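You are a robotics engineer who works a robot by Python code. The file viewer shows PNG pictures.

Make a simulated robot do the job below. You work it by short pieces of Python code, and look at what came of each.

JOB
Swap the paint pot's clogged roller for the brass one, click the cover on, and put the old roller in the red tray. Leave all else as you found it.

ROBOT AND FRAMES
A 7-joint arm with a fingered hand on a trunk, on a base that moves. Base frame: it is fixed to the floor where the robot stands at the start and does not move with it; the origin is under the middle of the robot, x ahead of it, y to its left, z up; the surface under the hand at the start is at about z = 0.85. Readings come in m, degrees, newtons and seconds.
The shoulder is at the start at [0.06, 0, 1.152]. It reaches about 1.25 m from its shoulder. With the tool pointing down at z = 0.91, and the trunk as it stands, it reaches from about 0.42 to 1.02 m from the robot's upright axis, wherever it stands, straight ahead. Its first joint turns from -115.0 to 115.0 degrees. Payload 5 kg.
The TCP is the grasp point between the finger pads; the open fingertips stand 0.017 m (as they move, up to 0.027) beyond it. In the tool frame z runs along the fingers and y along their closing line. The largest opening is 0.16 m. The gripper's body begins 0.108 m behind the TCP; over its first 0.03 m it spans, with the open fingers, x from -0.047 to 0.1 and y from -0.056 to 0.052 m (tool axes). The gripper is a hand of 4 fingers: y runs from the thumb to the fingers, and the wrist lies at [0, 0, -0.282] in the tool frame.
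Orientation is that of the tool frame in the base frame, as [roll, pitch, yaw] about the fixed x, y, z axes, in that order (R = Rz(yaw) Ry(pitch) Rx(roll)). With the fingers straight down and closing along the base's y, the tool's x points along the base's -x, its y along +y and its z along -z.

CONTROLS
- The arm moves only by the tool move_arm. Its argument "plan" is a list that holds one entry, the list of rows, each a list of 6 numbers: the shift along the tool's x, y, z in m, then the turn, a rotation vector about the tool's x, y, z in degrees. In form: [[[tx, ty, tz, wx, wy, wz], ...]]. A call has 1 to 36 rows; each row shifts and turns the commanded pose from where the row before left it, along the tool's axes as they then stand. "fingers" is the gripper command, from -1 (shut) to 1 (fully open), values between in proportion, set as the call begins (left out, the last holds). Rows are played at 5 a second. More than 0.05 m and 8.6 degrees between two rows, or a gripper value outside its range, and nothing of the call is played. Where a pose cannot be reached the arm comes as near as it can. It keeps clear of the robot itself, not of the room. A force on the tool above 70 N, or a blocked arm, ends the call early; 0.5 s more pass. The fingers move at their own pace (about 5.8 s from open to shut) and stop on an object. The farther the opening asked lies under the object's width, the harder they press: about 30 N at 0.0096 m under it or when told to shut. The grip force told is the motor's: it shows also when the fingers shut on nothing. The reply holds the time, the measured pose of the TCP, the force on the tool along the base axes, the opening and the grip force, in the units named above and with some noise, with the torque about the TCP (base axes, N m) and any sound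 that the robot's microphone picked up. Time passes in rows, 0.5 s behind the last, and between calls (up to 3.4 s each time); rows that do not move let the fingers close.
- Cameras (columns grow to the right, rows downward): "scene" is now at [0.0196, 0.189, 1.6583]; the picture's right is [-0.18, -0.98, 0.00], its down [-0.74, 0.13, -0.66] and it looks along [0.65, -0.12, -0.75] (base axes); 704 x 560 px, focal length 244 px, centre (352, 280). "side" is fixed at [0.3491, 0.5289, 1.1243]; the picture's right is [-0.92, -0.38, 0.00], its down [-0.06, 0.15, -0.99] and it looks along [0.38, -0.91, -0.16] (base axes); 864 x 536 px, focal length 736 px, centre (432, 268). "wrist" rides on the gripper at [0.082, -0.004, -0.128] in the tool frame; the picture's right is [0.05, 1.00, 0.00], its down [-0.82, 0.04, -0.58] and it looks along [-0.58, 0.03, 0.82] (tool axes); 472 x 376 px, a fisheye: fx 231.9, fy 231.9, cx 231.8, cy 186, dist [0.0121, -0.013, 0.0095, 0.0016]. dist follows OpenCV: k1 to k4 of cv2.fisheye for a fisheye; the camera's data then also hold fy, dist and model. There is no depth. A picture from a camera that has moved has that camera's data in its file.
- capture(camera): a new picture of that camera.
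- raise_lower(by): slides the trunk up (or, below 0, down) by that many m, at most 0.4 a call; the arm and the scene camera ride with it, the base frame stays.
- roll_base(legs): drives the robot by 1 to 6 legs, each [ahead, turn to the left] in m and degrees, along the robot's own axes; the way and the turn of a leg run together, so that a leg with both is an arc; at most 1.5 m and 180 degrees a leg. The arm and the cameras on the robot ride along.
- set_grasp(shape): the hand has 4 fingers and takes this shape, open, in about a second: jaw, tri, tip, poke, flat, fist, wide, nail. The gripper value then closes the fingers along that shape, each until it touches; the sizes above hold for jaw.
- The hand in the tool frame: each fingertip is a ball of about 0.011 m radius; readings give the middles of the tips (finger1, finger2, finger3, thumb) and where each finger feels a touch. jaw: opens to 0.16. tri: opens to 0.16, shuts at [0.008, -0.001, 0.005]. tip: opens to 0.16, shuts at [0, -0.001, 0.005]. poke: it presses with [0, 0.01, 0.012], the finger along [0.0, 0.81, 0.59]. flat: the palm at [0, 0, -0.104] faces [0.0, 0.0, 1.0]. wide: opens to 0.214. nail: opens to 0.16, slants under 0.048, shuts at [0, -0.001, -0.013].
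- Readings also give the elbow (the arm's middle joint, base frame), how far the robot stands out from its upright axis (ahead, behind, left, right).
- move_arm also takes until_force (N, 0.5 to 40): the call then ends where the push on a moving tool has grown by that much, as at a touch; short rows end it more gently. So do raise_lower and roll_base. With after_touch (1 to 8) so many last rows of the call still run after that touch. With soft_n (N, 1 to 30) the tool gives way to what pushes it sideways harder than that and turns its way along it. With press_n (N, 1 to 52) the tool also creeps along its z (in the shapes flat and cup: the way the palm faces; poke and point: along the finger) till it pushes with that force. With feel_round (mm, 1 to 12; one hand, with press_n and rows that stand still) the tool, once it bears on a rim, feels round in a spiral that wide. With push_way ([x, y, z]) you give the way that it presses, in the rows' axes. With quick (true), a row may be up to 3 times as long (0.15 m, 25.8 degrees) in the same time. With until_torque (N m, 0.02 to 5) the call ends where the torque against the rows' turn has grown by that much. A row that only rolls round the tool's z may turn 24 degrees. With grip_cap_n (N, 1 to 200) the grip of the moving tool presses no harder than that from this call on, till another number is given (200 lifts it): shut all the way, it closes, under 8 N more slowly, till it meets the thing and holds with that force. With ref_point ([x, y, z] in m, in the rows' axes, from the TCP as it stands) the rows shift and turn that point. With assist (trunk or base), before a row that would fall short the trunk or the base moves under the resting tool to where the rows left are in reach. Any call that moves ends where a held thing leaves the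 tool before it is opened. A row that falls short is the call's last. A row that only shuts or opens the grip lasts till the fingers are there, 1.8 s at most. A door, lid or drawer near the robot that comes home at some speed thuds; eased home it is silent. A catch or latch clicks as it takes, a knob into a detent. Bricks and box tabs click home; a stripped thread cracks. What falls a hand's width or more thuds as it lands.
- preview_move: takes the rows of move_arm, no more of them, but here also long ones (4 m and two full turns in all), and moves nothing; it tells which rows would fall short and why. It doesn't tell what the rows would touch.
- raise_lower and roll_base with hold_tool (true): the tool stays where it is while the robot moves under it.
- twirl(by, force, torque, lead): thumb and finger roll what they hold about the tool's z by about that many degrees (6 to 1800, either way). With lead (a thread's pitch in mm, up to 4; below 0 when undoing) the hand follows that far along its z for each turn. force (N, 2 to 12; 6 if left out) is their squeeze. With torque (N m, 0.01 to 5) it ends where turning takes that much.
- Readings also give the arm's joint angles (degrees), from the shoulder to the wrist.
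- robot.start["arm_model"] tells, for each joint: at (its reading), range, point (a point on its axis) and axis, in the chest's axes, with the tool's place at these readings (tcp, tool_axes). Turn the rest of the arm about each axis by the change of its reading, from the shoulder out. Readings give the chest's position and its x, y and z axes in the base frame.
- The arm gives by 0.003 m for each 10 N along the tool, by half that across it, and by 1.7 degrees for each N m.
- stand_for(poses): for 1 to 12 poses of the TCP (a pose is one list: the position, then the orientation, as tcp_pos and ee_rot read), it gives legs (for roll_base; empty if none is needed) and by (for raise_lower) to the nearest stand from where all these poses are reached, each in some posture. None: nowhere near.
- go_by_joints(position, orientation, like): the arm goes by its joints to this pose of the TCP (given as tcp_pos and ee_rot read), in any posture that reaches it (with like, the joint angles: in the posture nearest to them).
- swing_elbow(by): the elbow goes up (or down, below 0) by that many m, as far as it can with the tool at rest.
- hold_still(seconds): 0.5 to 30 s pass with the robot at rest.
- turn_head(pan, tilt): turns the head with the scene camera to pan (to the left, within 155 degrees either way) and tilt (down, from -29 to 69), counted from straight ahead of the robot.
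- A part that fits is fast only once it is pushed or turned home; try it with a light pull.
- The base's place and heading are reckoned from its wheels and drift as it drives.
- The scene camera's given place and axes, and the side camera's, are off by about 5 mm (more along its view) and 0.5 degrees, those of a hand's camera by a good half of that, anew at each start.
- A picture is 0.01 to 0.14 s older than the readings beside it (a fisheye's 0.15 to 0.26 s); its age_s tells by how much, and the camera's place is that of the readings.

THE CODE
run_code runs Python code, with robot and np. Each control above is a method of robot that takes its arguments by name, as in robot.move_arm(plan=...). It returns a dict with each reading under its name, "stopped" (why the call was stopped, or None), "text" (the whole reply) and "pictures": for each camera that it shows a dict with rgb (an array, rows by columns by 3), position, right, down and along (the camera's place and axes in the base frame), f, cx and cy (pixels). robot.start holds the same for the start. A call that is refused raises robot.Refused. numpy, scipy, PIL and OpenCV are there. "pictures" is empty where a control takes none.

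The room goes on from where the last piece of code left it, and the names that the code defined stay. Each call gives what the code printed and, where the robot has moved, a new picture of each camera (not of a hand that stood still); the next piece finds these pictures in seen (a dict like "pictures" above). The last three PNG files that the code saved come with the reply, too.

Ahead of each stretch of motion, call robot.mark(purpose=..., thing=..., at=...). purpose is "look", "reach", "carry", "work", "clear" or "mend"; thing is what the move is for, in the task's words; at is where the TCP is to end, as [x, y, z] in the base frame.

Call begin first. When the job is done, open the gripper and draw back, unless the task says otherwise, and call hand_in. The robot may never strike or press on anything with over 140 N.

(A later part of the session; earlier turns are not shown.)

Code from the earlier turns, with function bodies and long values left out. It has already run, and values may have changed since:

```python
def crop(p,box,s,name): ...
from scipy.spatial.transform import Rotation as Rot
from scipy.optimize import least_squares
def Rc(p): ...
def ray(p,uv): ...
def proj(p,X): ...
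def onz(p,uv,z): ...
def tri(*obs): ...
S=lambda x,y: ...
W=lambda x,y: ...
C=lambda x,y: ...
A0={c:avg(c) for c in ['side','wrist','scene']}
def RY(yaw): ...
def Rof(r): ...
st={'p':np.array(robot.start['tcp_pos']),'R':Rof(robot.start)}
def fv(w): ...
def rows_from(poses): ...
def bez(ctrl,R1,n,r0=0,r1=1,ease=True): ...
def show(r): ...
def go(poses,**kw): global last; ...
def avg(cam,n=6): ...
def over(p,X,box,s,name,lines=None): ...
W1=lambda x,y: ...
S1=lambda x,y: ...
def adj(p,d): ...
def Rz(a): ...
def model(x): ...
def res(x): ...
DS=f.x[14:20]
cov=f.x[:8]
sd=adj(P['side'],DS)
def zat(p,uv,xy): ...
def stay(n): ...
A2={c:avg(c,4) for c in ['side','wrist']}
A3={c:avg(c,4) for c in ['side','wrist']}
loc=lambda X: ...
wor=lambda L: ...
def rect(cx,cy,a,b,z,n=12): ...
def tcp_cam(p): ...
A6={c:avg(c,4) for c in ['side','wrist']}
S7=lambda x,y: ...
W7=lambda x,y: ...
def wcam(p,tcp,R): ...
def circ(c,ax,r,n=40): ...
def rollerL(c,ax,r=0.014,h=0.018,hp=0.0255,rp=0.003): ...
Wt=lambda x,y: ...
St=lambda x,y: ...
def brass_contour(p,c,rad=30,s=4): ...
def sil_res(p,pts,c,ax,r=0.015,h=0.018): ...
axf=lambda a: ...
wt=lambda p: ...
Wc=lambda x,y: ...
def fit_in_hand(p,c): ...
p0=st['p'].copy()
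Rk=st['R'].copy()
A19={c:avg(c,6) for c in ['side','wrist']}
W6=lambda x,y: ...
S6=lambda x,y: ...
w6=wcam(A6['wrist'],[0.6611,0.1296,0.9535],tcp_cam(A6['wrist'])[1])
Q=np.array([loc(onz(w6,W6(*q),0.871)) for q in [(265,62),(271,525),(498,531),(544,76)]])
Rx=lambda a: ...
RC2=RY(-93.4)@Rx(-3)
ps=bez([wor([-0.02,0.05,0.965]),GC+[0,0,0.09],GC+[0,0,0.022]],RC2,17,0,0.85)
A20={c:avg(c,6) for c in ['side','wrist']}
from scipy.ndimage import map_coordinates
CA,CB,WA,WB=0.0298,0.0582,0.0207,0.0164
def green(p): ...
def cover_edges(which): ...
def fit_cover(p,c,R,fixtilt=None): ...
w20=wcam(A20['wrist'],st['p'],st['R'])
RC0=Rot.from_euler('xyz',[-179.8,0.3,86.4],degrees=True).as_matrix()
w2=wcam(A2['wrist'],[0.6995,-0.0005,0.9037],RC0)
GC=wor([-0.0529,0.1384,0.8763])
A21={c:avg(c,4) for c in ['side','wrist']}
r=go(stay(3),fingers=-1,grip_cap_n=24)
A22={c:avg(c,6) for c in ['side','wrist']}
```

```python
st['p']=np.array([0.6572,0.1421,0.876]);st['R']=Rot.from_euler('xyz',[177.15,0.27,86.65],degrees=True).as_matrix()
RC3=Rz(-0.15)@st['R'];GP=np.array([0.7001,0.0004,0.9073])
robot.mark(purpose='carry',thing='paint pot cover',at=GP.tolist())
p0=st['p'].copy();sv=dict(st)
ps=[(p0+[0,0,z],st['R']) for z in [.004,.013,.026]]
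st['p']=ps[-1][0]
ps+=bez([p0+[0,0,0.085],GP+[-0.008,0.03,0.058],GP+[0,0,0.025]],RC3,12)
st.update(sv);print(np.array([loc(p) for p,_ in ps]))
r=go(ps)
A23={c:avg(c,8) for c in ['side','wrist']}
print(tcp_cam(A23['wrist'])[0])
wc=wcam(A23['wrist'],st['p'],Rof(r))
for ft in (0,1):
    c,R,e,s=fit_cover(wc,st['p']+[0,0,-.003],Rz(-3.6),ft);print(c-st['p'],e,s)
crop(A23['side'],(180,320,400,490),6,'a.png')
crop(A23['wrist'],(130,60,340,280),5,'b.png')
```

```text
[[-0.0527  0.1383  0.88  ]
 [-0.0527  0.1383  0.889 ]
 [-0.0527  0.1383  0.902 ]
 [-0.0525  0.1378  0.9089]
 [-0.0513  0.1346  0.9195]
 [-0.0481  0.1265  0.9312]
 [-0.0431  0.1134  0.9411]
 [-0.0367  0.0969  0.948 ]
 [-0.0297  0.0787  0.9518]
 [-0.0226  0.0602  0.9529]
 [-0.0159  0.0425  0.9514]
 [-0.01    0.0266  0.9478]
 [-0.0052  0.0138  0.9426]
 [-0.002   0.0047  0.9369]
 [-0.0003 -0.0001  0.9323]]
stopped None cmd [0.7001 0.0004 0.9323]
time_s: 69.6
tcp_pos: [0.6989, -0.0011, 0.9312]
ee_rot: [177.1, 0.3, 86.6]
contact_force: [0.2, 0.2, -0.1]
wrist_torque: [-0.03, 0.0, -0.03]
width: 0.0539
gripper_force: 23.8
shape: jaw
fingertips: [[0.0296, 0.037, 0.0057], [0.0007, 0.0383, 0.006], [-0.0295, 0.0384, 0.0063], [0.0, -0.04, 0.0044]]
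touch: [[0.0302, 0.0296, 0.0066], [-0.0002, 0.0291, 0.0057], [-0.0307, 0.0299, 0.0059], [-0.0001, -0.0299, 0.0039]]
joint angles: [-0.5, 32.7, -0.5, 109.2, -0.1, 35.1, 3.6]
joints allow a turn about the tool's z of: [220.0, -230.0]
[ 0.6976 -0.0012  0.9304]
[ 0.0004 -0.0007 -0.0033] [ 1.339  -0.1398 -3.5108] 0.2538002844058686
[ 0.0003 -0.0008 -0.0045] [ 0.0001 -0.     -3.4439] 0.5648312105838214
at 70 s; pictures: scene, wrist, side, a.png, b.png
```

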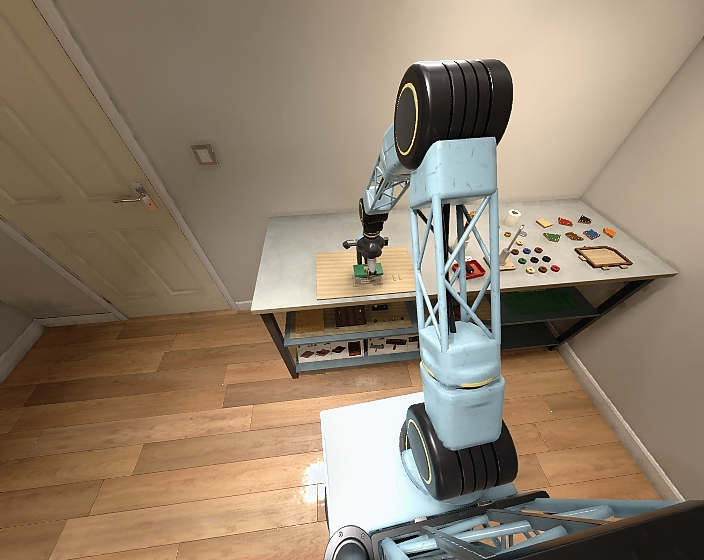

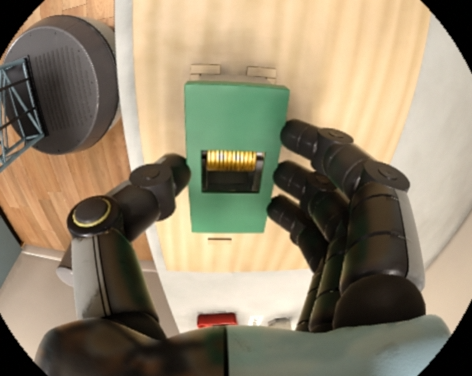

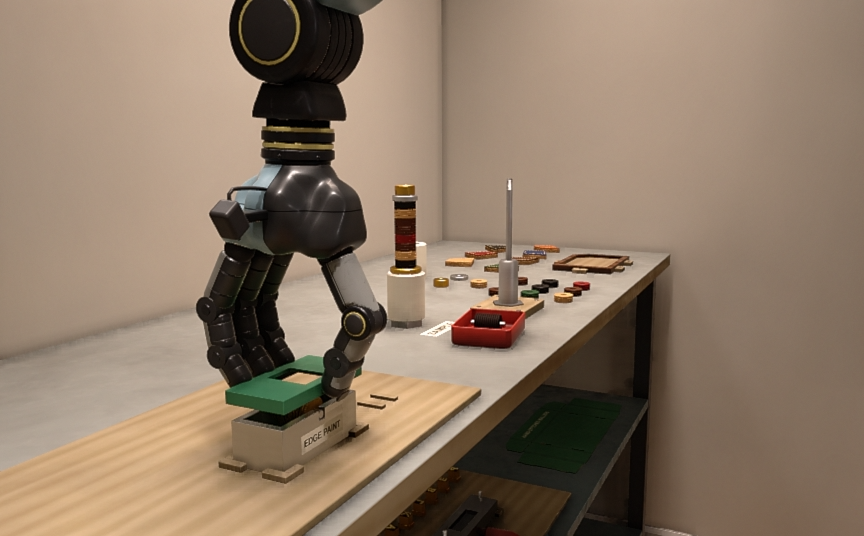

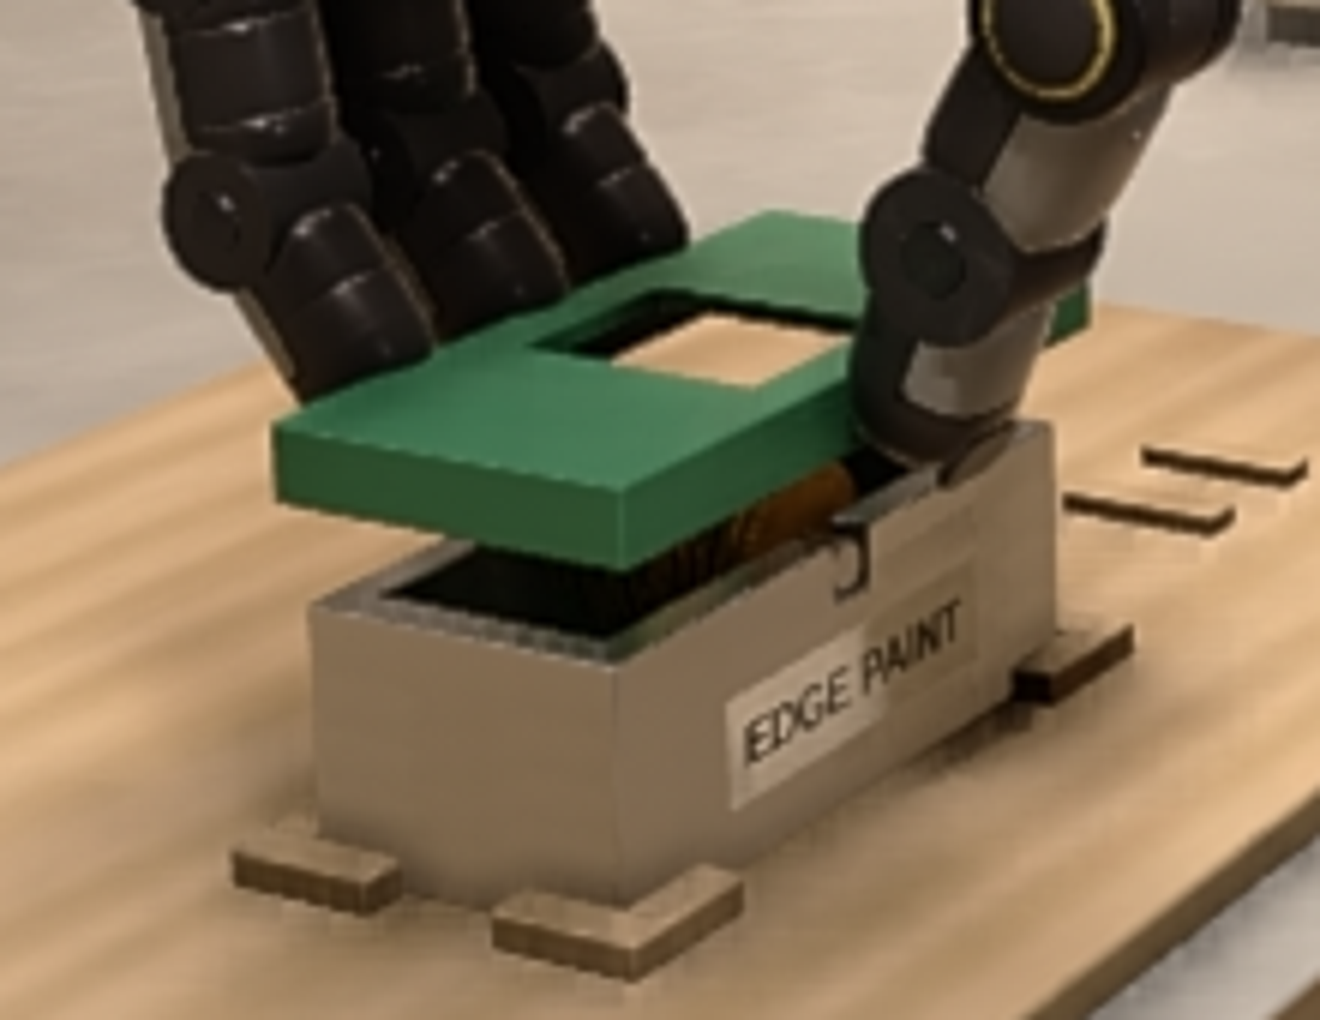

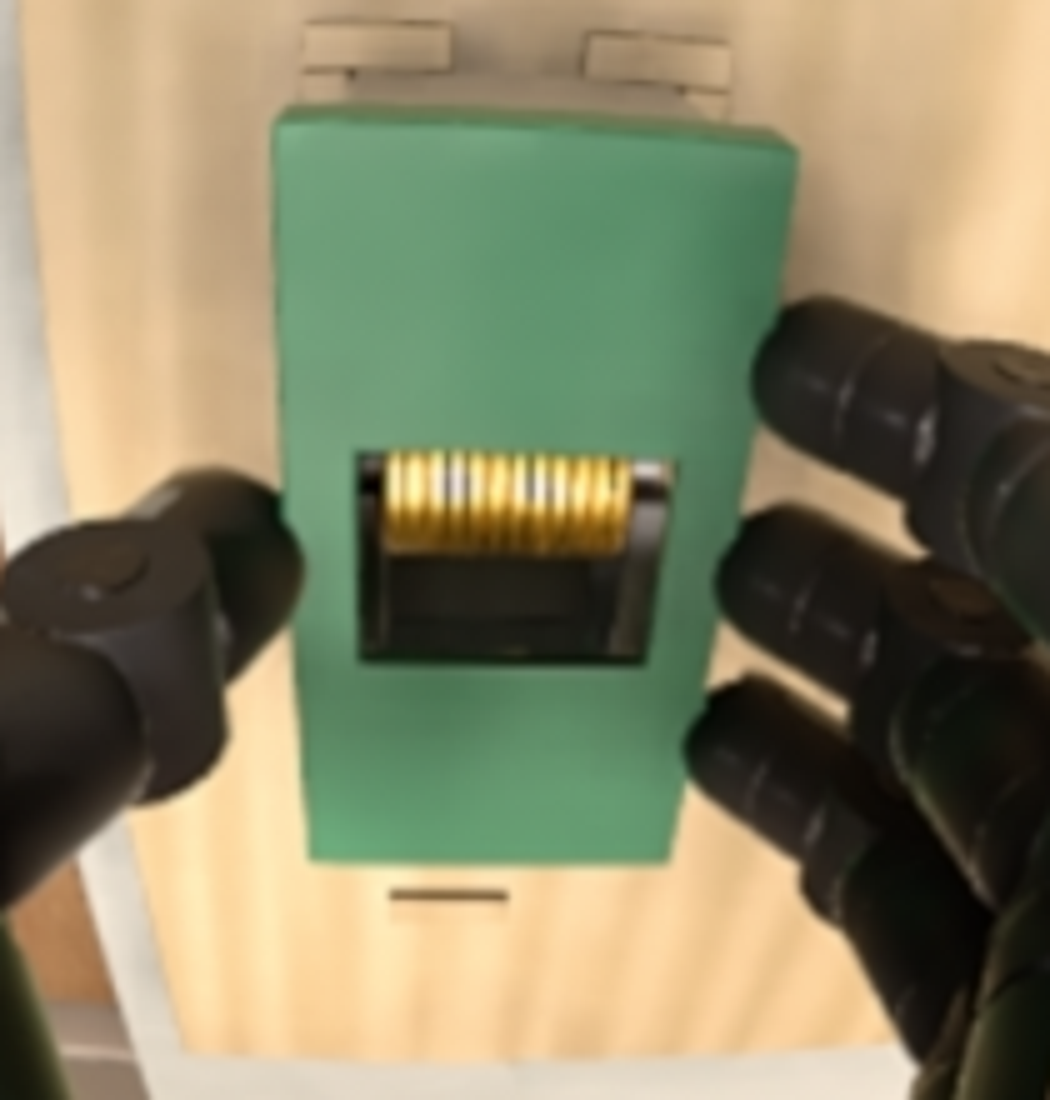

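```python
W5=lambda x,y:(130+x/5,60+y/5);S3=lambda x,y:(180+x/6,320+y/6)
F2=[(293,33),(464,35),(617,43),(789,60),(398,973),(523,978)]
FX=np.array([onz(w2,W5(*q),z) for q,z in zip(F2,[.8655]*4+[.862]*2)]);print(loc(FX))
cref=fit_cover(w2,wor([0,0,0.904]),Rz(-3.9),1)[0];print('cref',cref)
def hand_from(A,F,R,z):
    o=np.array([W5(*q) for q in F])
    f=least_squares(lambda x:np.r_[(proj(wcam(A['wrist'],x[:3],Rz(x[3])@R),FX)-o).ravel()/.3,(x[2]-z)/.0006],[.7,0,z,0],x_scale='jac');return f.x,np.std(f.fun)
h3=hand_from(A3,[(320,20),(470,24),(603,34),(747,43),(405,888),(521,895)],RC0,0.933);print(h3)
h=hand_from(A23,[(304,22),(451,24),(586,33),(728,44),(391,893),(508,896)],Rof(last),0.9315);print(h)
wc=wcam(A23['wrist'],h[0][:3],Rz(h[0][3])@Rof(last));c=fit_cover(wc,st['p']+[0,0,-.003],Rz(-3.6),1);print(c[0]-cref,c[2])
Xm=model(cov)
def side_fit(o):
    X=np.vstack([Xm[0],Xm[3],Xm[2],Xm[1]+[0,0,-.011],Xm[0]+[0,0,-.011]]);o=np.array(o)
    f=least_squares(lambda x:(proj(sd,X+[x[0],0,x[1]])-o).ravel(),[0,0]);return f.x,f.fun.round(1)
print(side_fit([S1(619,835),S1(271,763),S1(768,520),S1(1084,642),S1(619,912)]))
print(side_fit([S3(605,447),S3(254,385),S3(755,173),S3(1077,285),S3(607,529)]))
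print(side_fit([S3(621,488),S3(272,423),S3(772,209),S3(1089,322),S3(622,570)]))
```

```text
[[-0.0348  0.0639  0.8655]
 [-0.0109  0.0641  0.8655]
 [ 0.0102  0.0644  0.8655]
 [ 0.0347  0.0647  0.8655]
 [-0.0194 -0.1402  0.862 ]
 [ 0.0104 -0.1399  0.862 ]]
cref [0.7005 0.0001 0.9042]
(array([0.6999, 0.0008, 0.9322, 0.0193]), np.float64(1.1649732533709265))
(array([ 0.6992,  0.001 ,  0.9314, -0.0337]), np.float64(1.0390338692828651))
[-0.0009  0.0001  0.0227] [ 0.0001 -0.     -3.4807]
(array([ 0.0001, -0.0001]), array([-0.2, -0.3, -0.1, -0.2,  0. ,  0.5, -0.1,  0.1,  0.3, -0. ]))
(array([0.0009, 0.0283]), array([-0.2,  0.1,  0.1, -0.1,  0.4, -0. , -0.3,  0.3,  0. , -0.3]))
(array([-0.0014,  0.0229]), array([-0.1,  0.2, -0.2,  0.2, -0.1, -0.3,  0. ,  0. ,  0.3, -0.2]))
at 70 s; pictures: none, as the robot has not moved
```

```python
RC4=Rz(-0.1)@RC3;GP=np.array([0.7012,0.0003,0.9095])
r=go([(np.r_[GP[:2],z],RC4) for z in [.928,.923,.920,.918,.916,.914,.912,.9105,.909,.908]],until_force=5)
A24={c:avg(c,6) for c in ['side','wrist']}
print(tcp_cam(A24['wrist'])[0])
over(adj(A24['side'],DS),np.vstack([Xm[:4],Xm[[0,1,3]]-[0,0,.011]]),(180,340,400,490),6,'a.png')
crop(A24['wrist'],(130,60,340,280),5,'b.png')
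```

```text
stopped None cmd [0.7012 0.0003 0.908 ]
time_s: 71.7
tcp_pos: [0.6996, 0.0001, 0.9097]
ee_rot: [177.1, 0.3, 86.6]
contact_force: [-0.1, 0.3, 3.7]
wrist_torque: [-0.05, -0.02, 0.02]
width: 0.0539
gripper_force: 24.0
shape: jaw
fingertips: [[0.0296, 0.037, 0.0057], [0.0007, 0.0383, 0.006], [-0.0295, 0.0384, 0.0063], [0.0, -0.04, 0.0044]]
touch: [[0.03, 0.0295, 0.0064], [-0.0002, 0.0301, 0.0058], [-0.0296, 0.03, 0.0064], [0.0008, -0.031, 0.0043]]
joint angles: [-0.6, 34.7, -0.6, 109.4, -0.2, 33.0, 3.7]
joints allow a turn about the tool's z of: [220.0, -230.0]
[ 0.7004 -0.0011  0.9084]
at 72 s; pictures: scene, wrist, side, a.png, b.png
```

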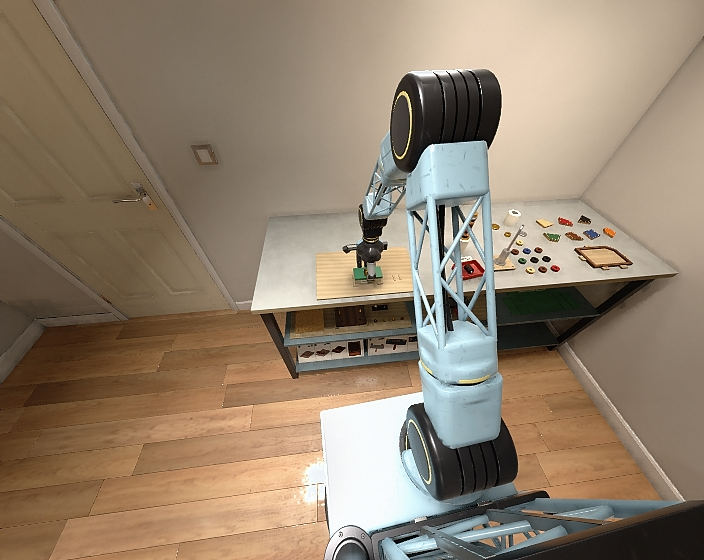

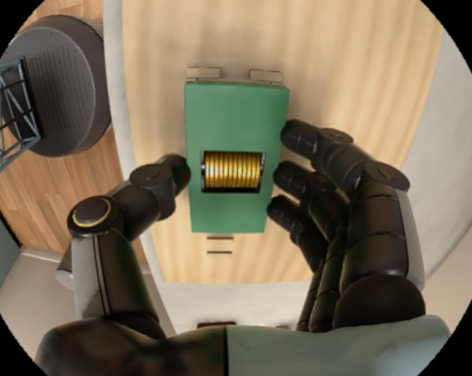

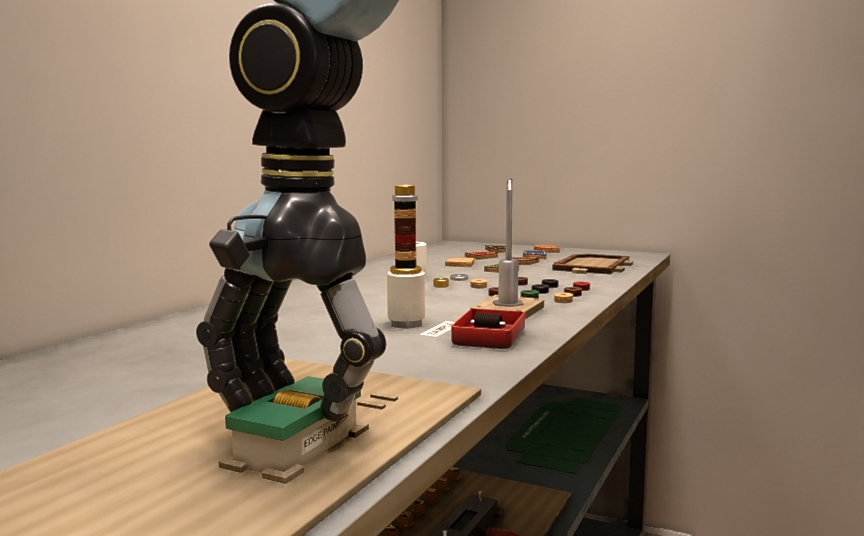

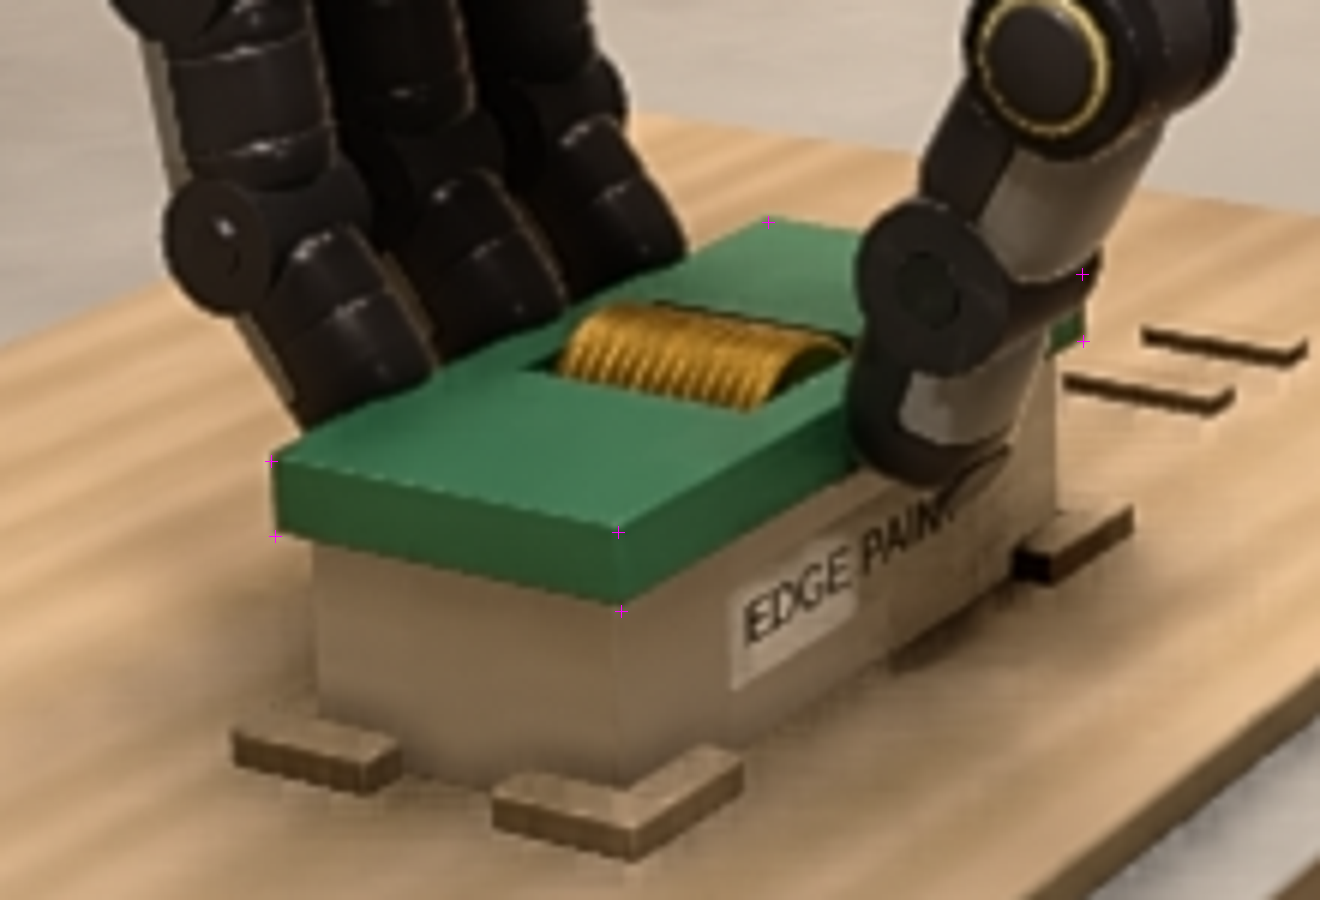

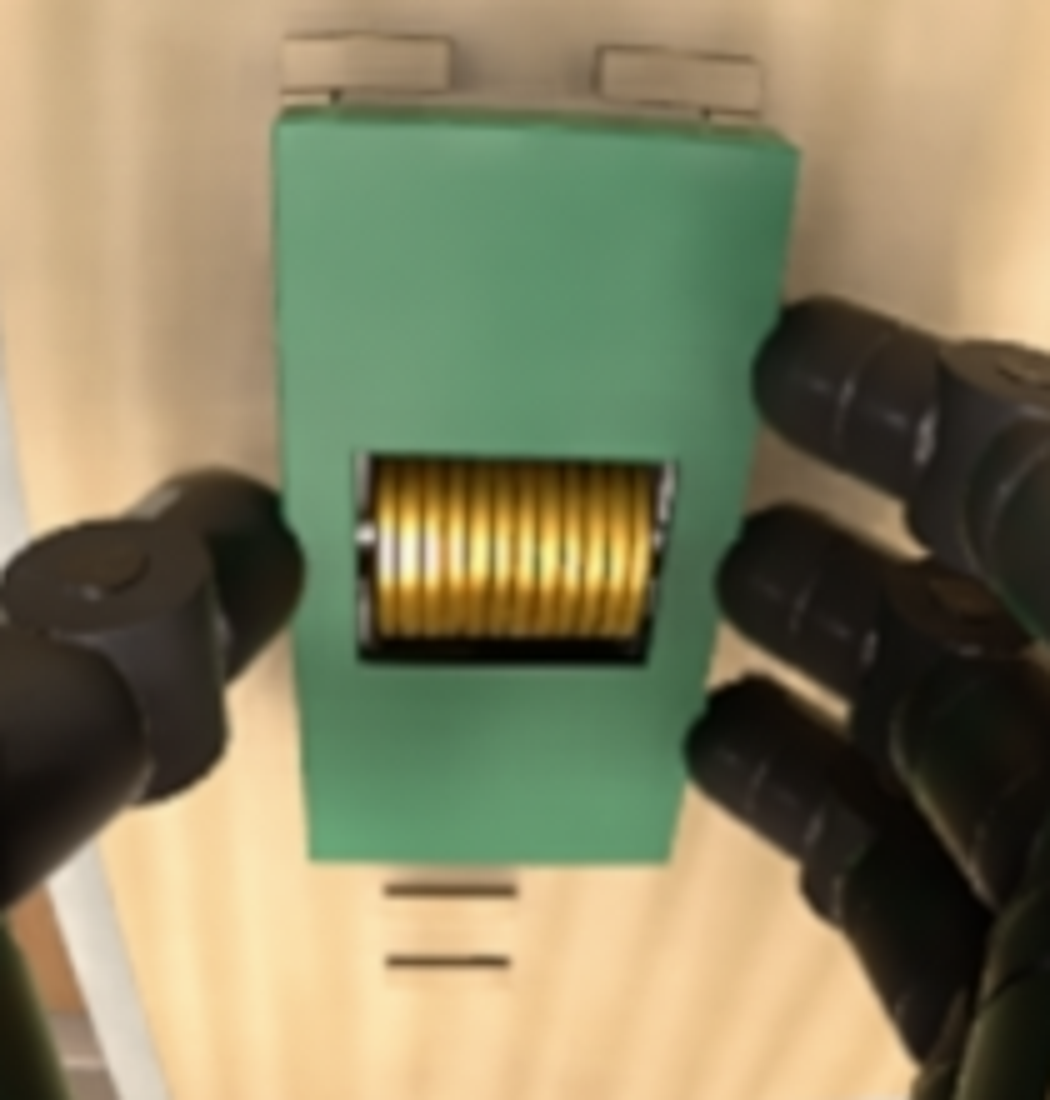

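```python
robot.mark(purpose='work',thing='paint pot cover',at=[0.7005,0.0,0.9075])
r=go([(np.r_[GP[:2],z],RC4) for z in [.907,.906,.905,.904,.903,.9025]],until_force=20)
A25={c:avg(c,6) for c in ['side','wrist']}
over(adj(A25['side'],DS),np.vstack([Xm[:4],Xm[[0,1,3]]-[0,0,.011]]),(180,340,400,490),6,'a.png')
```

```text
stopped None cmd [0.7012 0.0003 0.9025]
time_s: 73.4
tcp_pos: [0.6994, -0.0011, 0.9073]
ee_rot: [177.0, 0.3, 86.6]
contact_force: [-0.8, -0.4, 11.6]
wrist_torque: [-0.04, 0.05, -0.01]
width: 0.0542
gripper_force: 23.7
shape: jaw
fingertips: [[0.0296, 0.037, 0.0057], [0.0007, 0.0383, 0.006], [-0.0295, 0.0384, 0.0063], [0.0, -0.04, 0.0044]]
touch: [[0.0307, 0.0303, 0.0061], [0.0006, 0.0305, 0.0057], [-0.0307, 0.03, 0.0056], [0.001, -0.0296, 0.0043]]
joint angles: [-0.6, 34.9, -0.6, 109.3, -0.2, 32.8, 3.7]
joints allow a turn about the tool's z of: [220.0, -230.0]
heard: snap
at 73 s; pictures: scene, wrist, side, a.png
```

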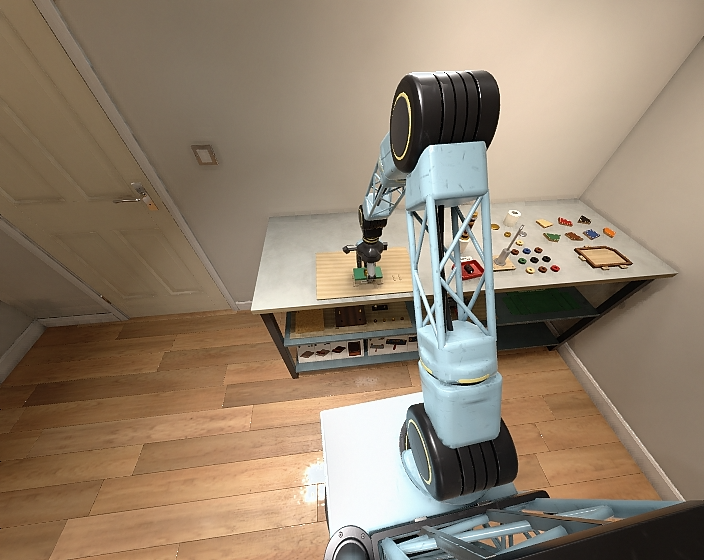

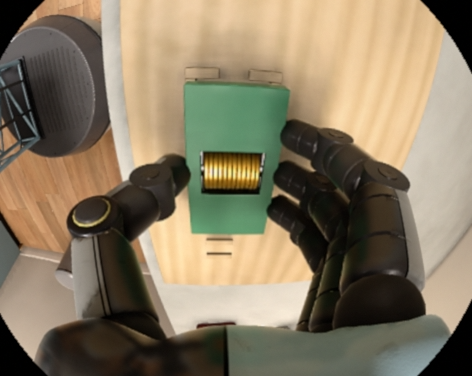

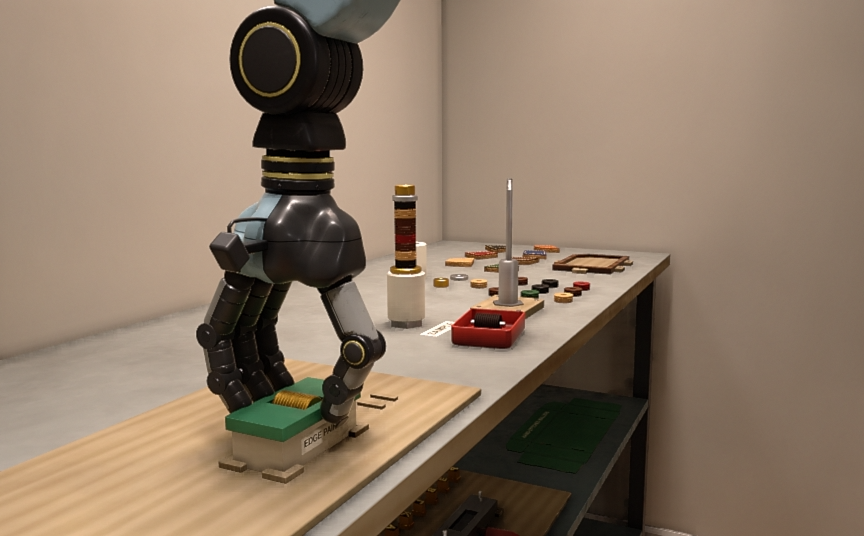

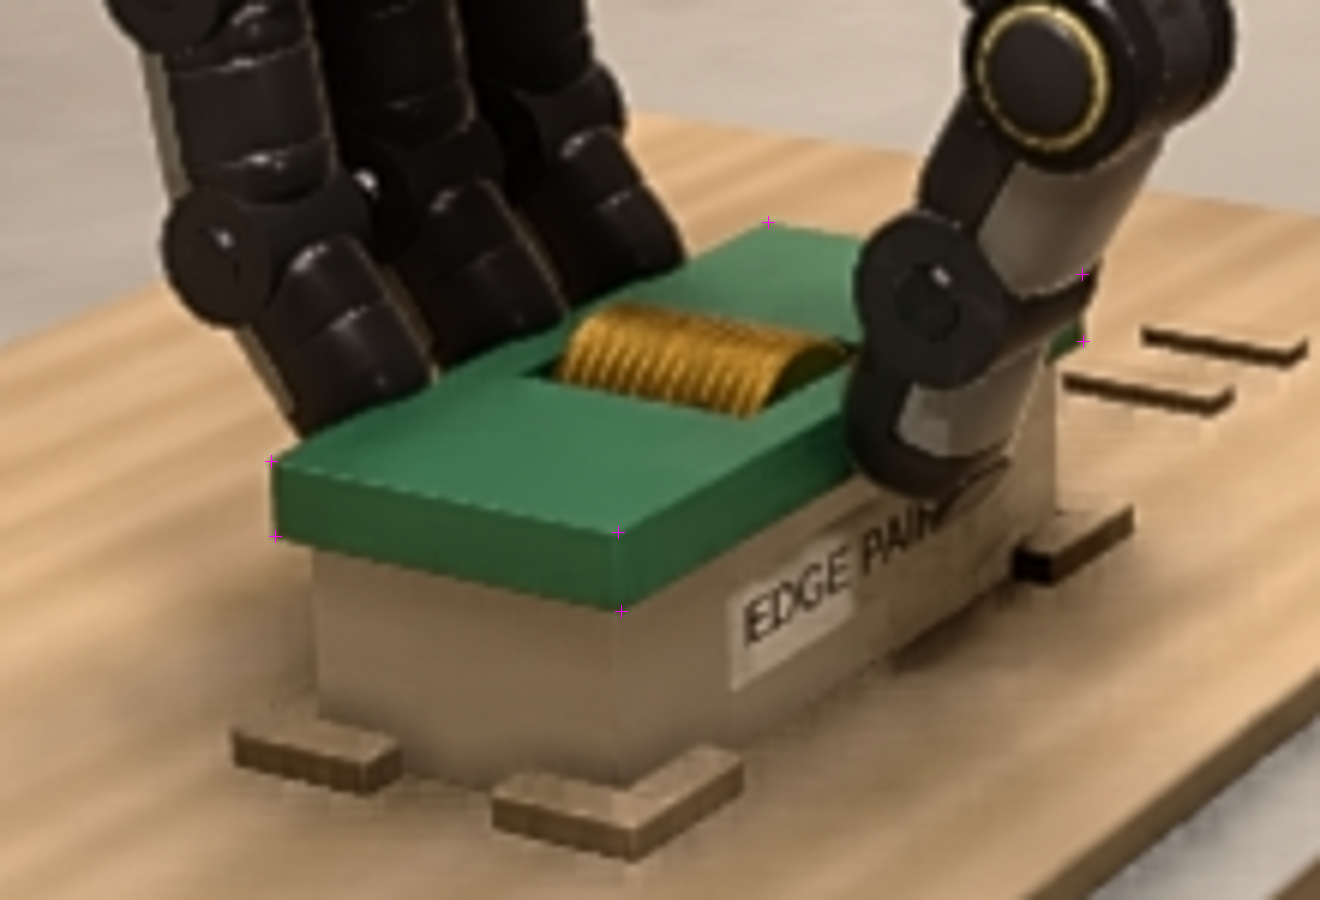

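```python
r=go([(np.r_[GP[:2],z],RC4) for z in [.905,.907,.9085,.9094,.9094,.9094,.9094]])
A26={c:avg(c,6) for c in ['side']}
over(adj(A26['side'],DS),np.vstack([Xm[:4],Xm[[0,1,3]]-[0,0,.011]]),(180,340,400,490),6,'a.png')
```

```text
stopped None cmd [0.7012 0.0003 0.9094]
time_s: 74.8
tcp_pos: [0.7003, 0.0009, 0.9073]
ee_rot: [177.1, 0.2, 86.6]
contact_force: [-1.1, -1.0, -3.2]
mean force: [-0.2, -0.22, -2.32]
wrist_torque: [0.0, -0.02, 0.01]
width: 0.0542
gripper_force: 23.8
shape: jaw
fingertips: [[0.0296, 0.037, 0.0057], [0.0007, 0.0383, 0.006], [-0.0302, 0.0372, 0.0057], [0.0, -0.04, 0.0044]]
touch: [[0.03, 0.0301, 0.0061], [0.0001, 0.0302, 0.0055], [-0.0297, 0.0306, 0.0066], [-0.0002, -0.0296, 0.0037]]
joint angles: [-0.6, 34.8, -0.6, 109.3, -0.2, 33.0, 3.7]
joints allow a turn about the tool's z of: [220.0, -230.0]
at 75 s; pictures: scene, wrist, side, a.png
```

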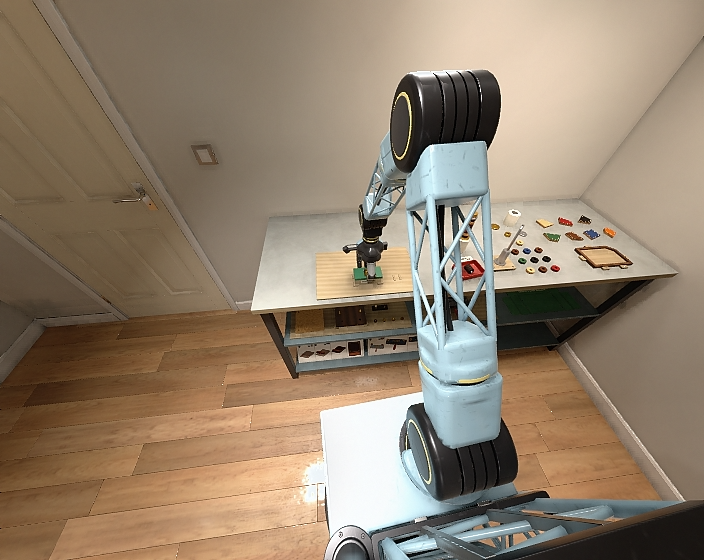

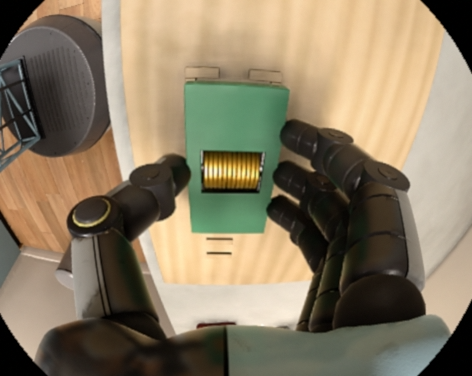

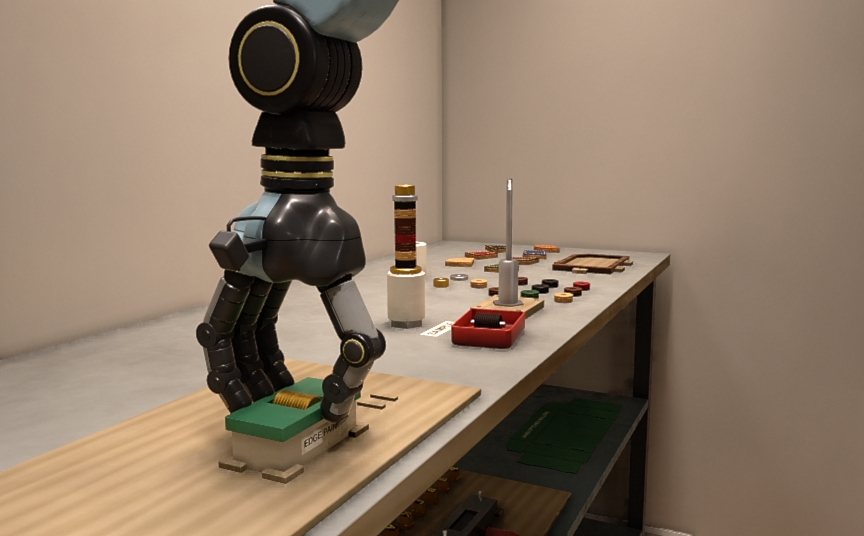

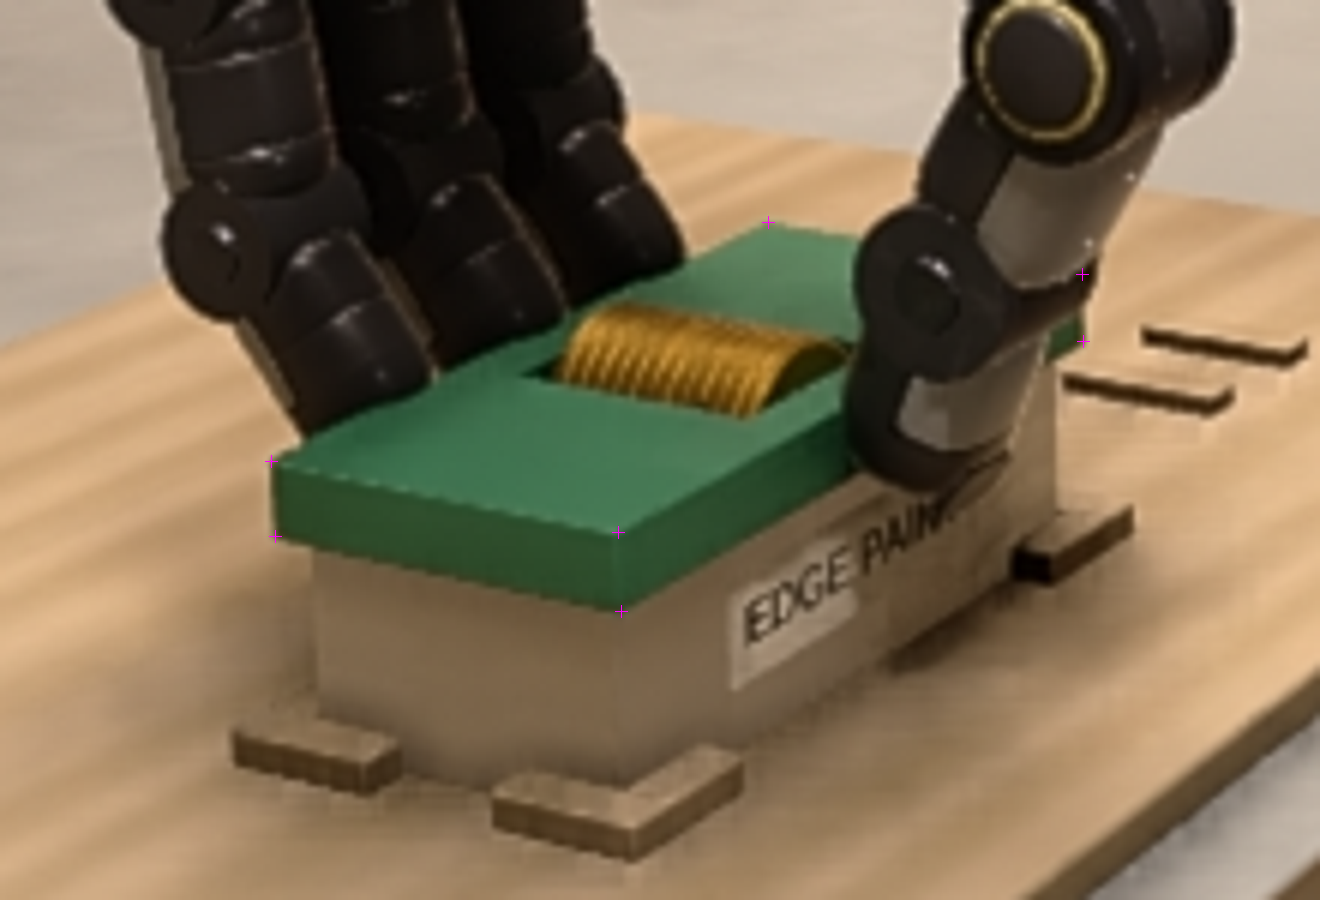

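```python
E=np.array([0.67,0.0,1.06])
robot.mark(purpose='clear',thing='paint pot cover',at=E.tolist())
r=go(stay(2),fingers=fv(0.075))
if r['width']>0.068:
    r=go(bez([st['p']+[0,0,0.09],E],RY(-93.5),13,0.2,1),fingers=1)
A27={c:avg(c,6) for c in ['side','scene','wrist']}
over(adj(A27['side'],DS),np.vstack([Xm[:4],Xm[[0,1,3]]-[0,0,.011]]),(180,340,400,490),6,'a.png')
crop(np.vstack([A0['side']['rgb'][170:390,380:680],A27['side']['rgb'][170:390,380:680]]),(0,0,300,440),3,'b.png')
```

```text
stopped None cmd [0.7012 0.0003 0.9094]
time_s: 76.4
tcp_pos: [0.7002, -0.0012, 0.9078]
ee_rot: [177.1, 0.2, 86.6]
contact_force: [0.5, 0.4, 0.3]
mean force: [0.0, 0.04, -0.94]
wrist_torque: [0.0, -0.03, -0.01]
width: 0.0741
gripper_force: 0.1
shape: jaw
fingertips: [[0.0306, 0.0465, 0.0064], [-0.0004, 0.0478, 0.0071], [-0.0306, 0.0487, 0.0068], [-0.0002, -0.049, 0.0044]]
joint angles: [-0.6, 34.7, -0.5, 109.3, -0.2, 33.1, 3.7]
joints allow a turn about the tool's z of: [220.0, -230.0]
stopped None cmd [0.67 0.   1.06]
time_s: 79.5
tcp_pos: [0.668, -0.0003, 1.0593]
ee_rot: [179.7, -0.2, 86.6]
contact_force: [0.9, -0.3, -0.1]
wrist_torque: [0.0, 0.01, 0.0]
width: 0.16
gripper_force: 0.1
shape: jaw
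fingertips: [[0.0302, 0.0908, 0.0059], [0.0, 0.0912, 0.0057], [-0.0298, 0.0907, 0.0061], [-0.0003, -0.0927, 0.0041]]
joint angles: [-0.1, 21.5, -0.3, 107.9, 0.4, 50.2, 3.0]
joints allow a turn about the tool's z of: [220.0, -230.0]
at 80 s; pictures: scene, wrist, side, a.png, b.png
```

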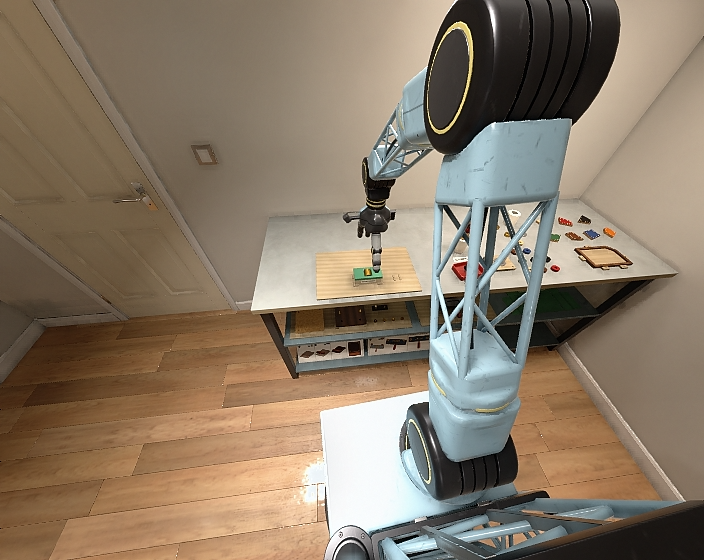

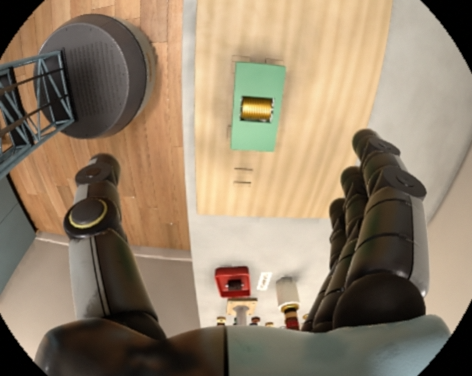

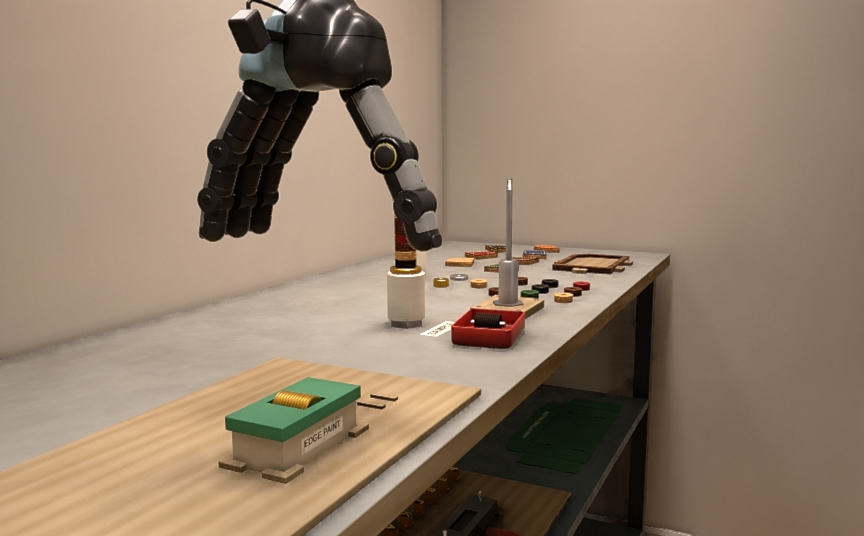

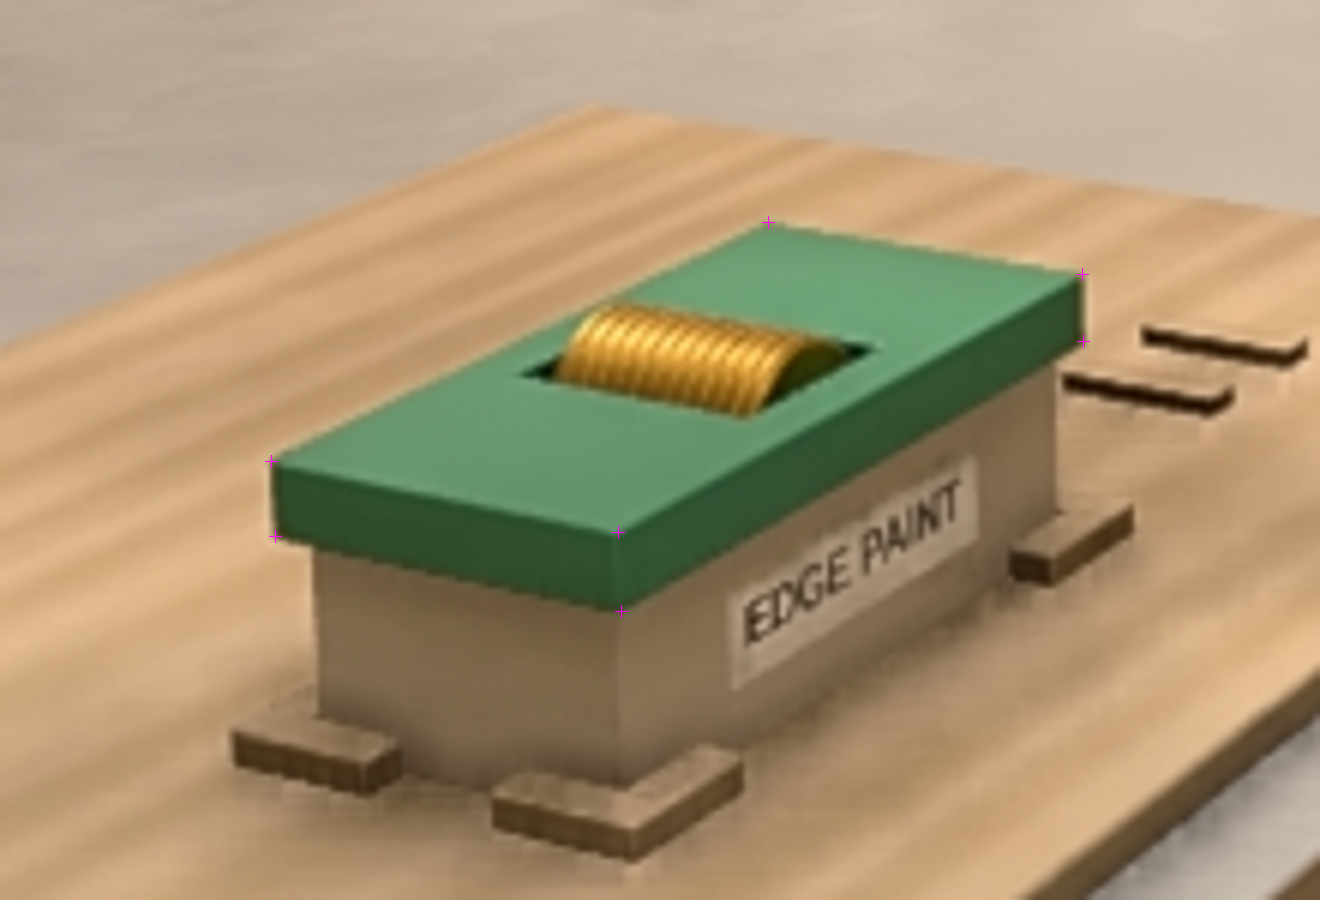

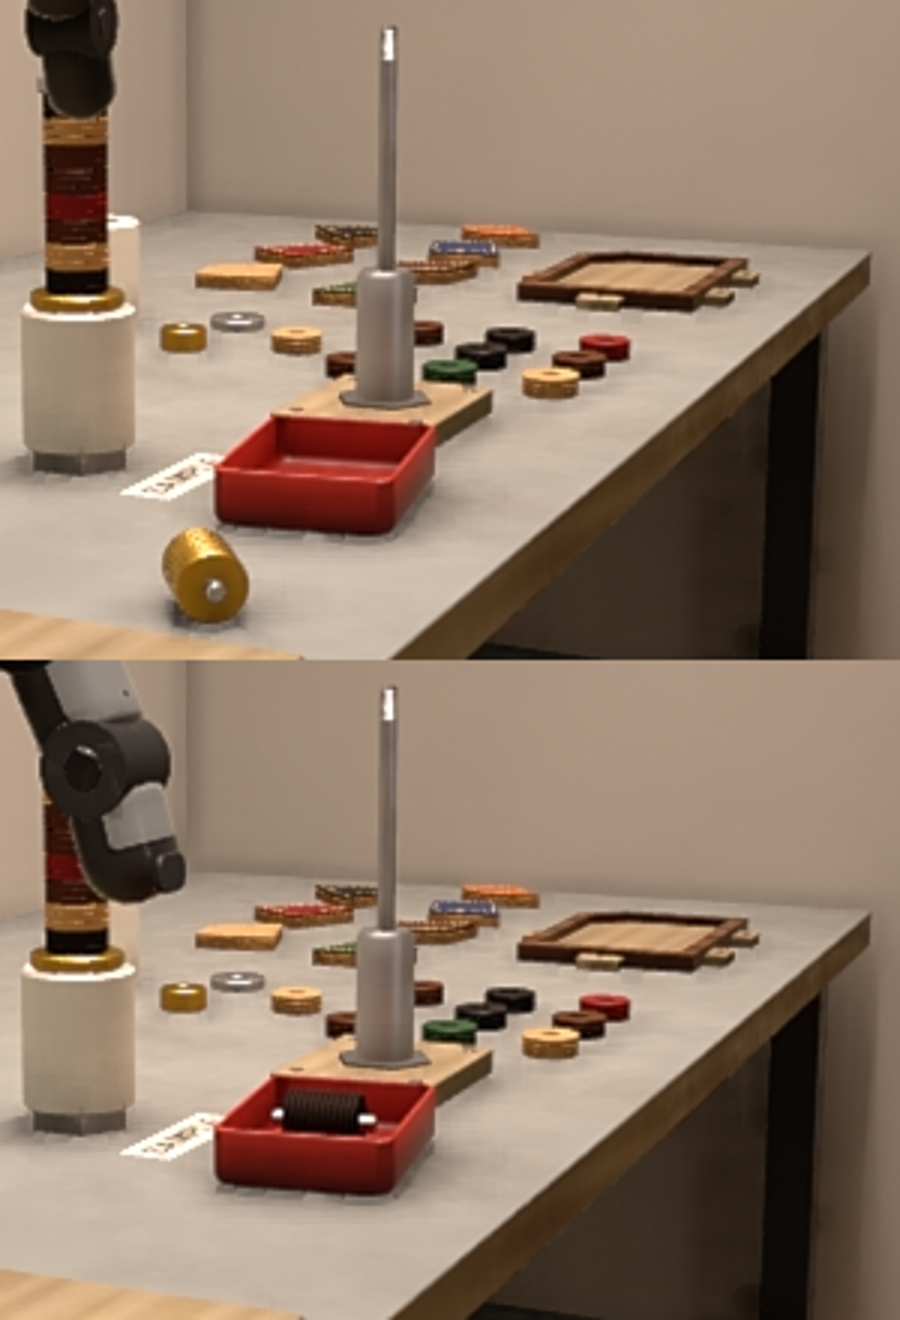

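Request:
hand_in()

```text
Handed in.
```

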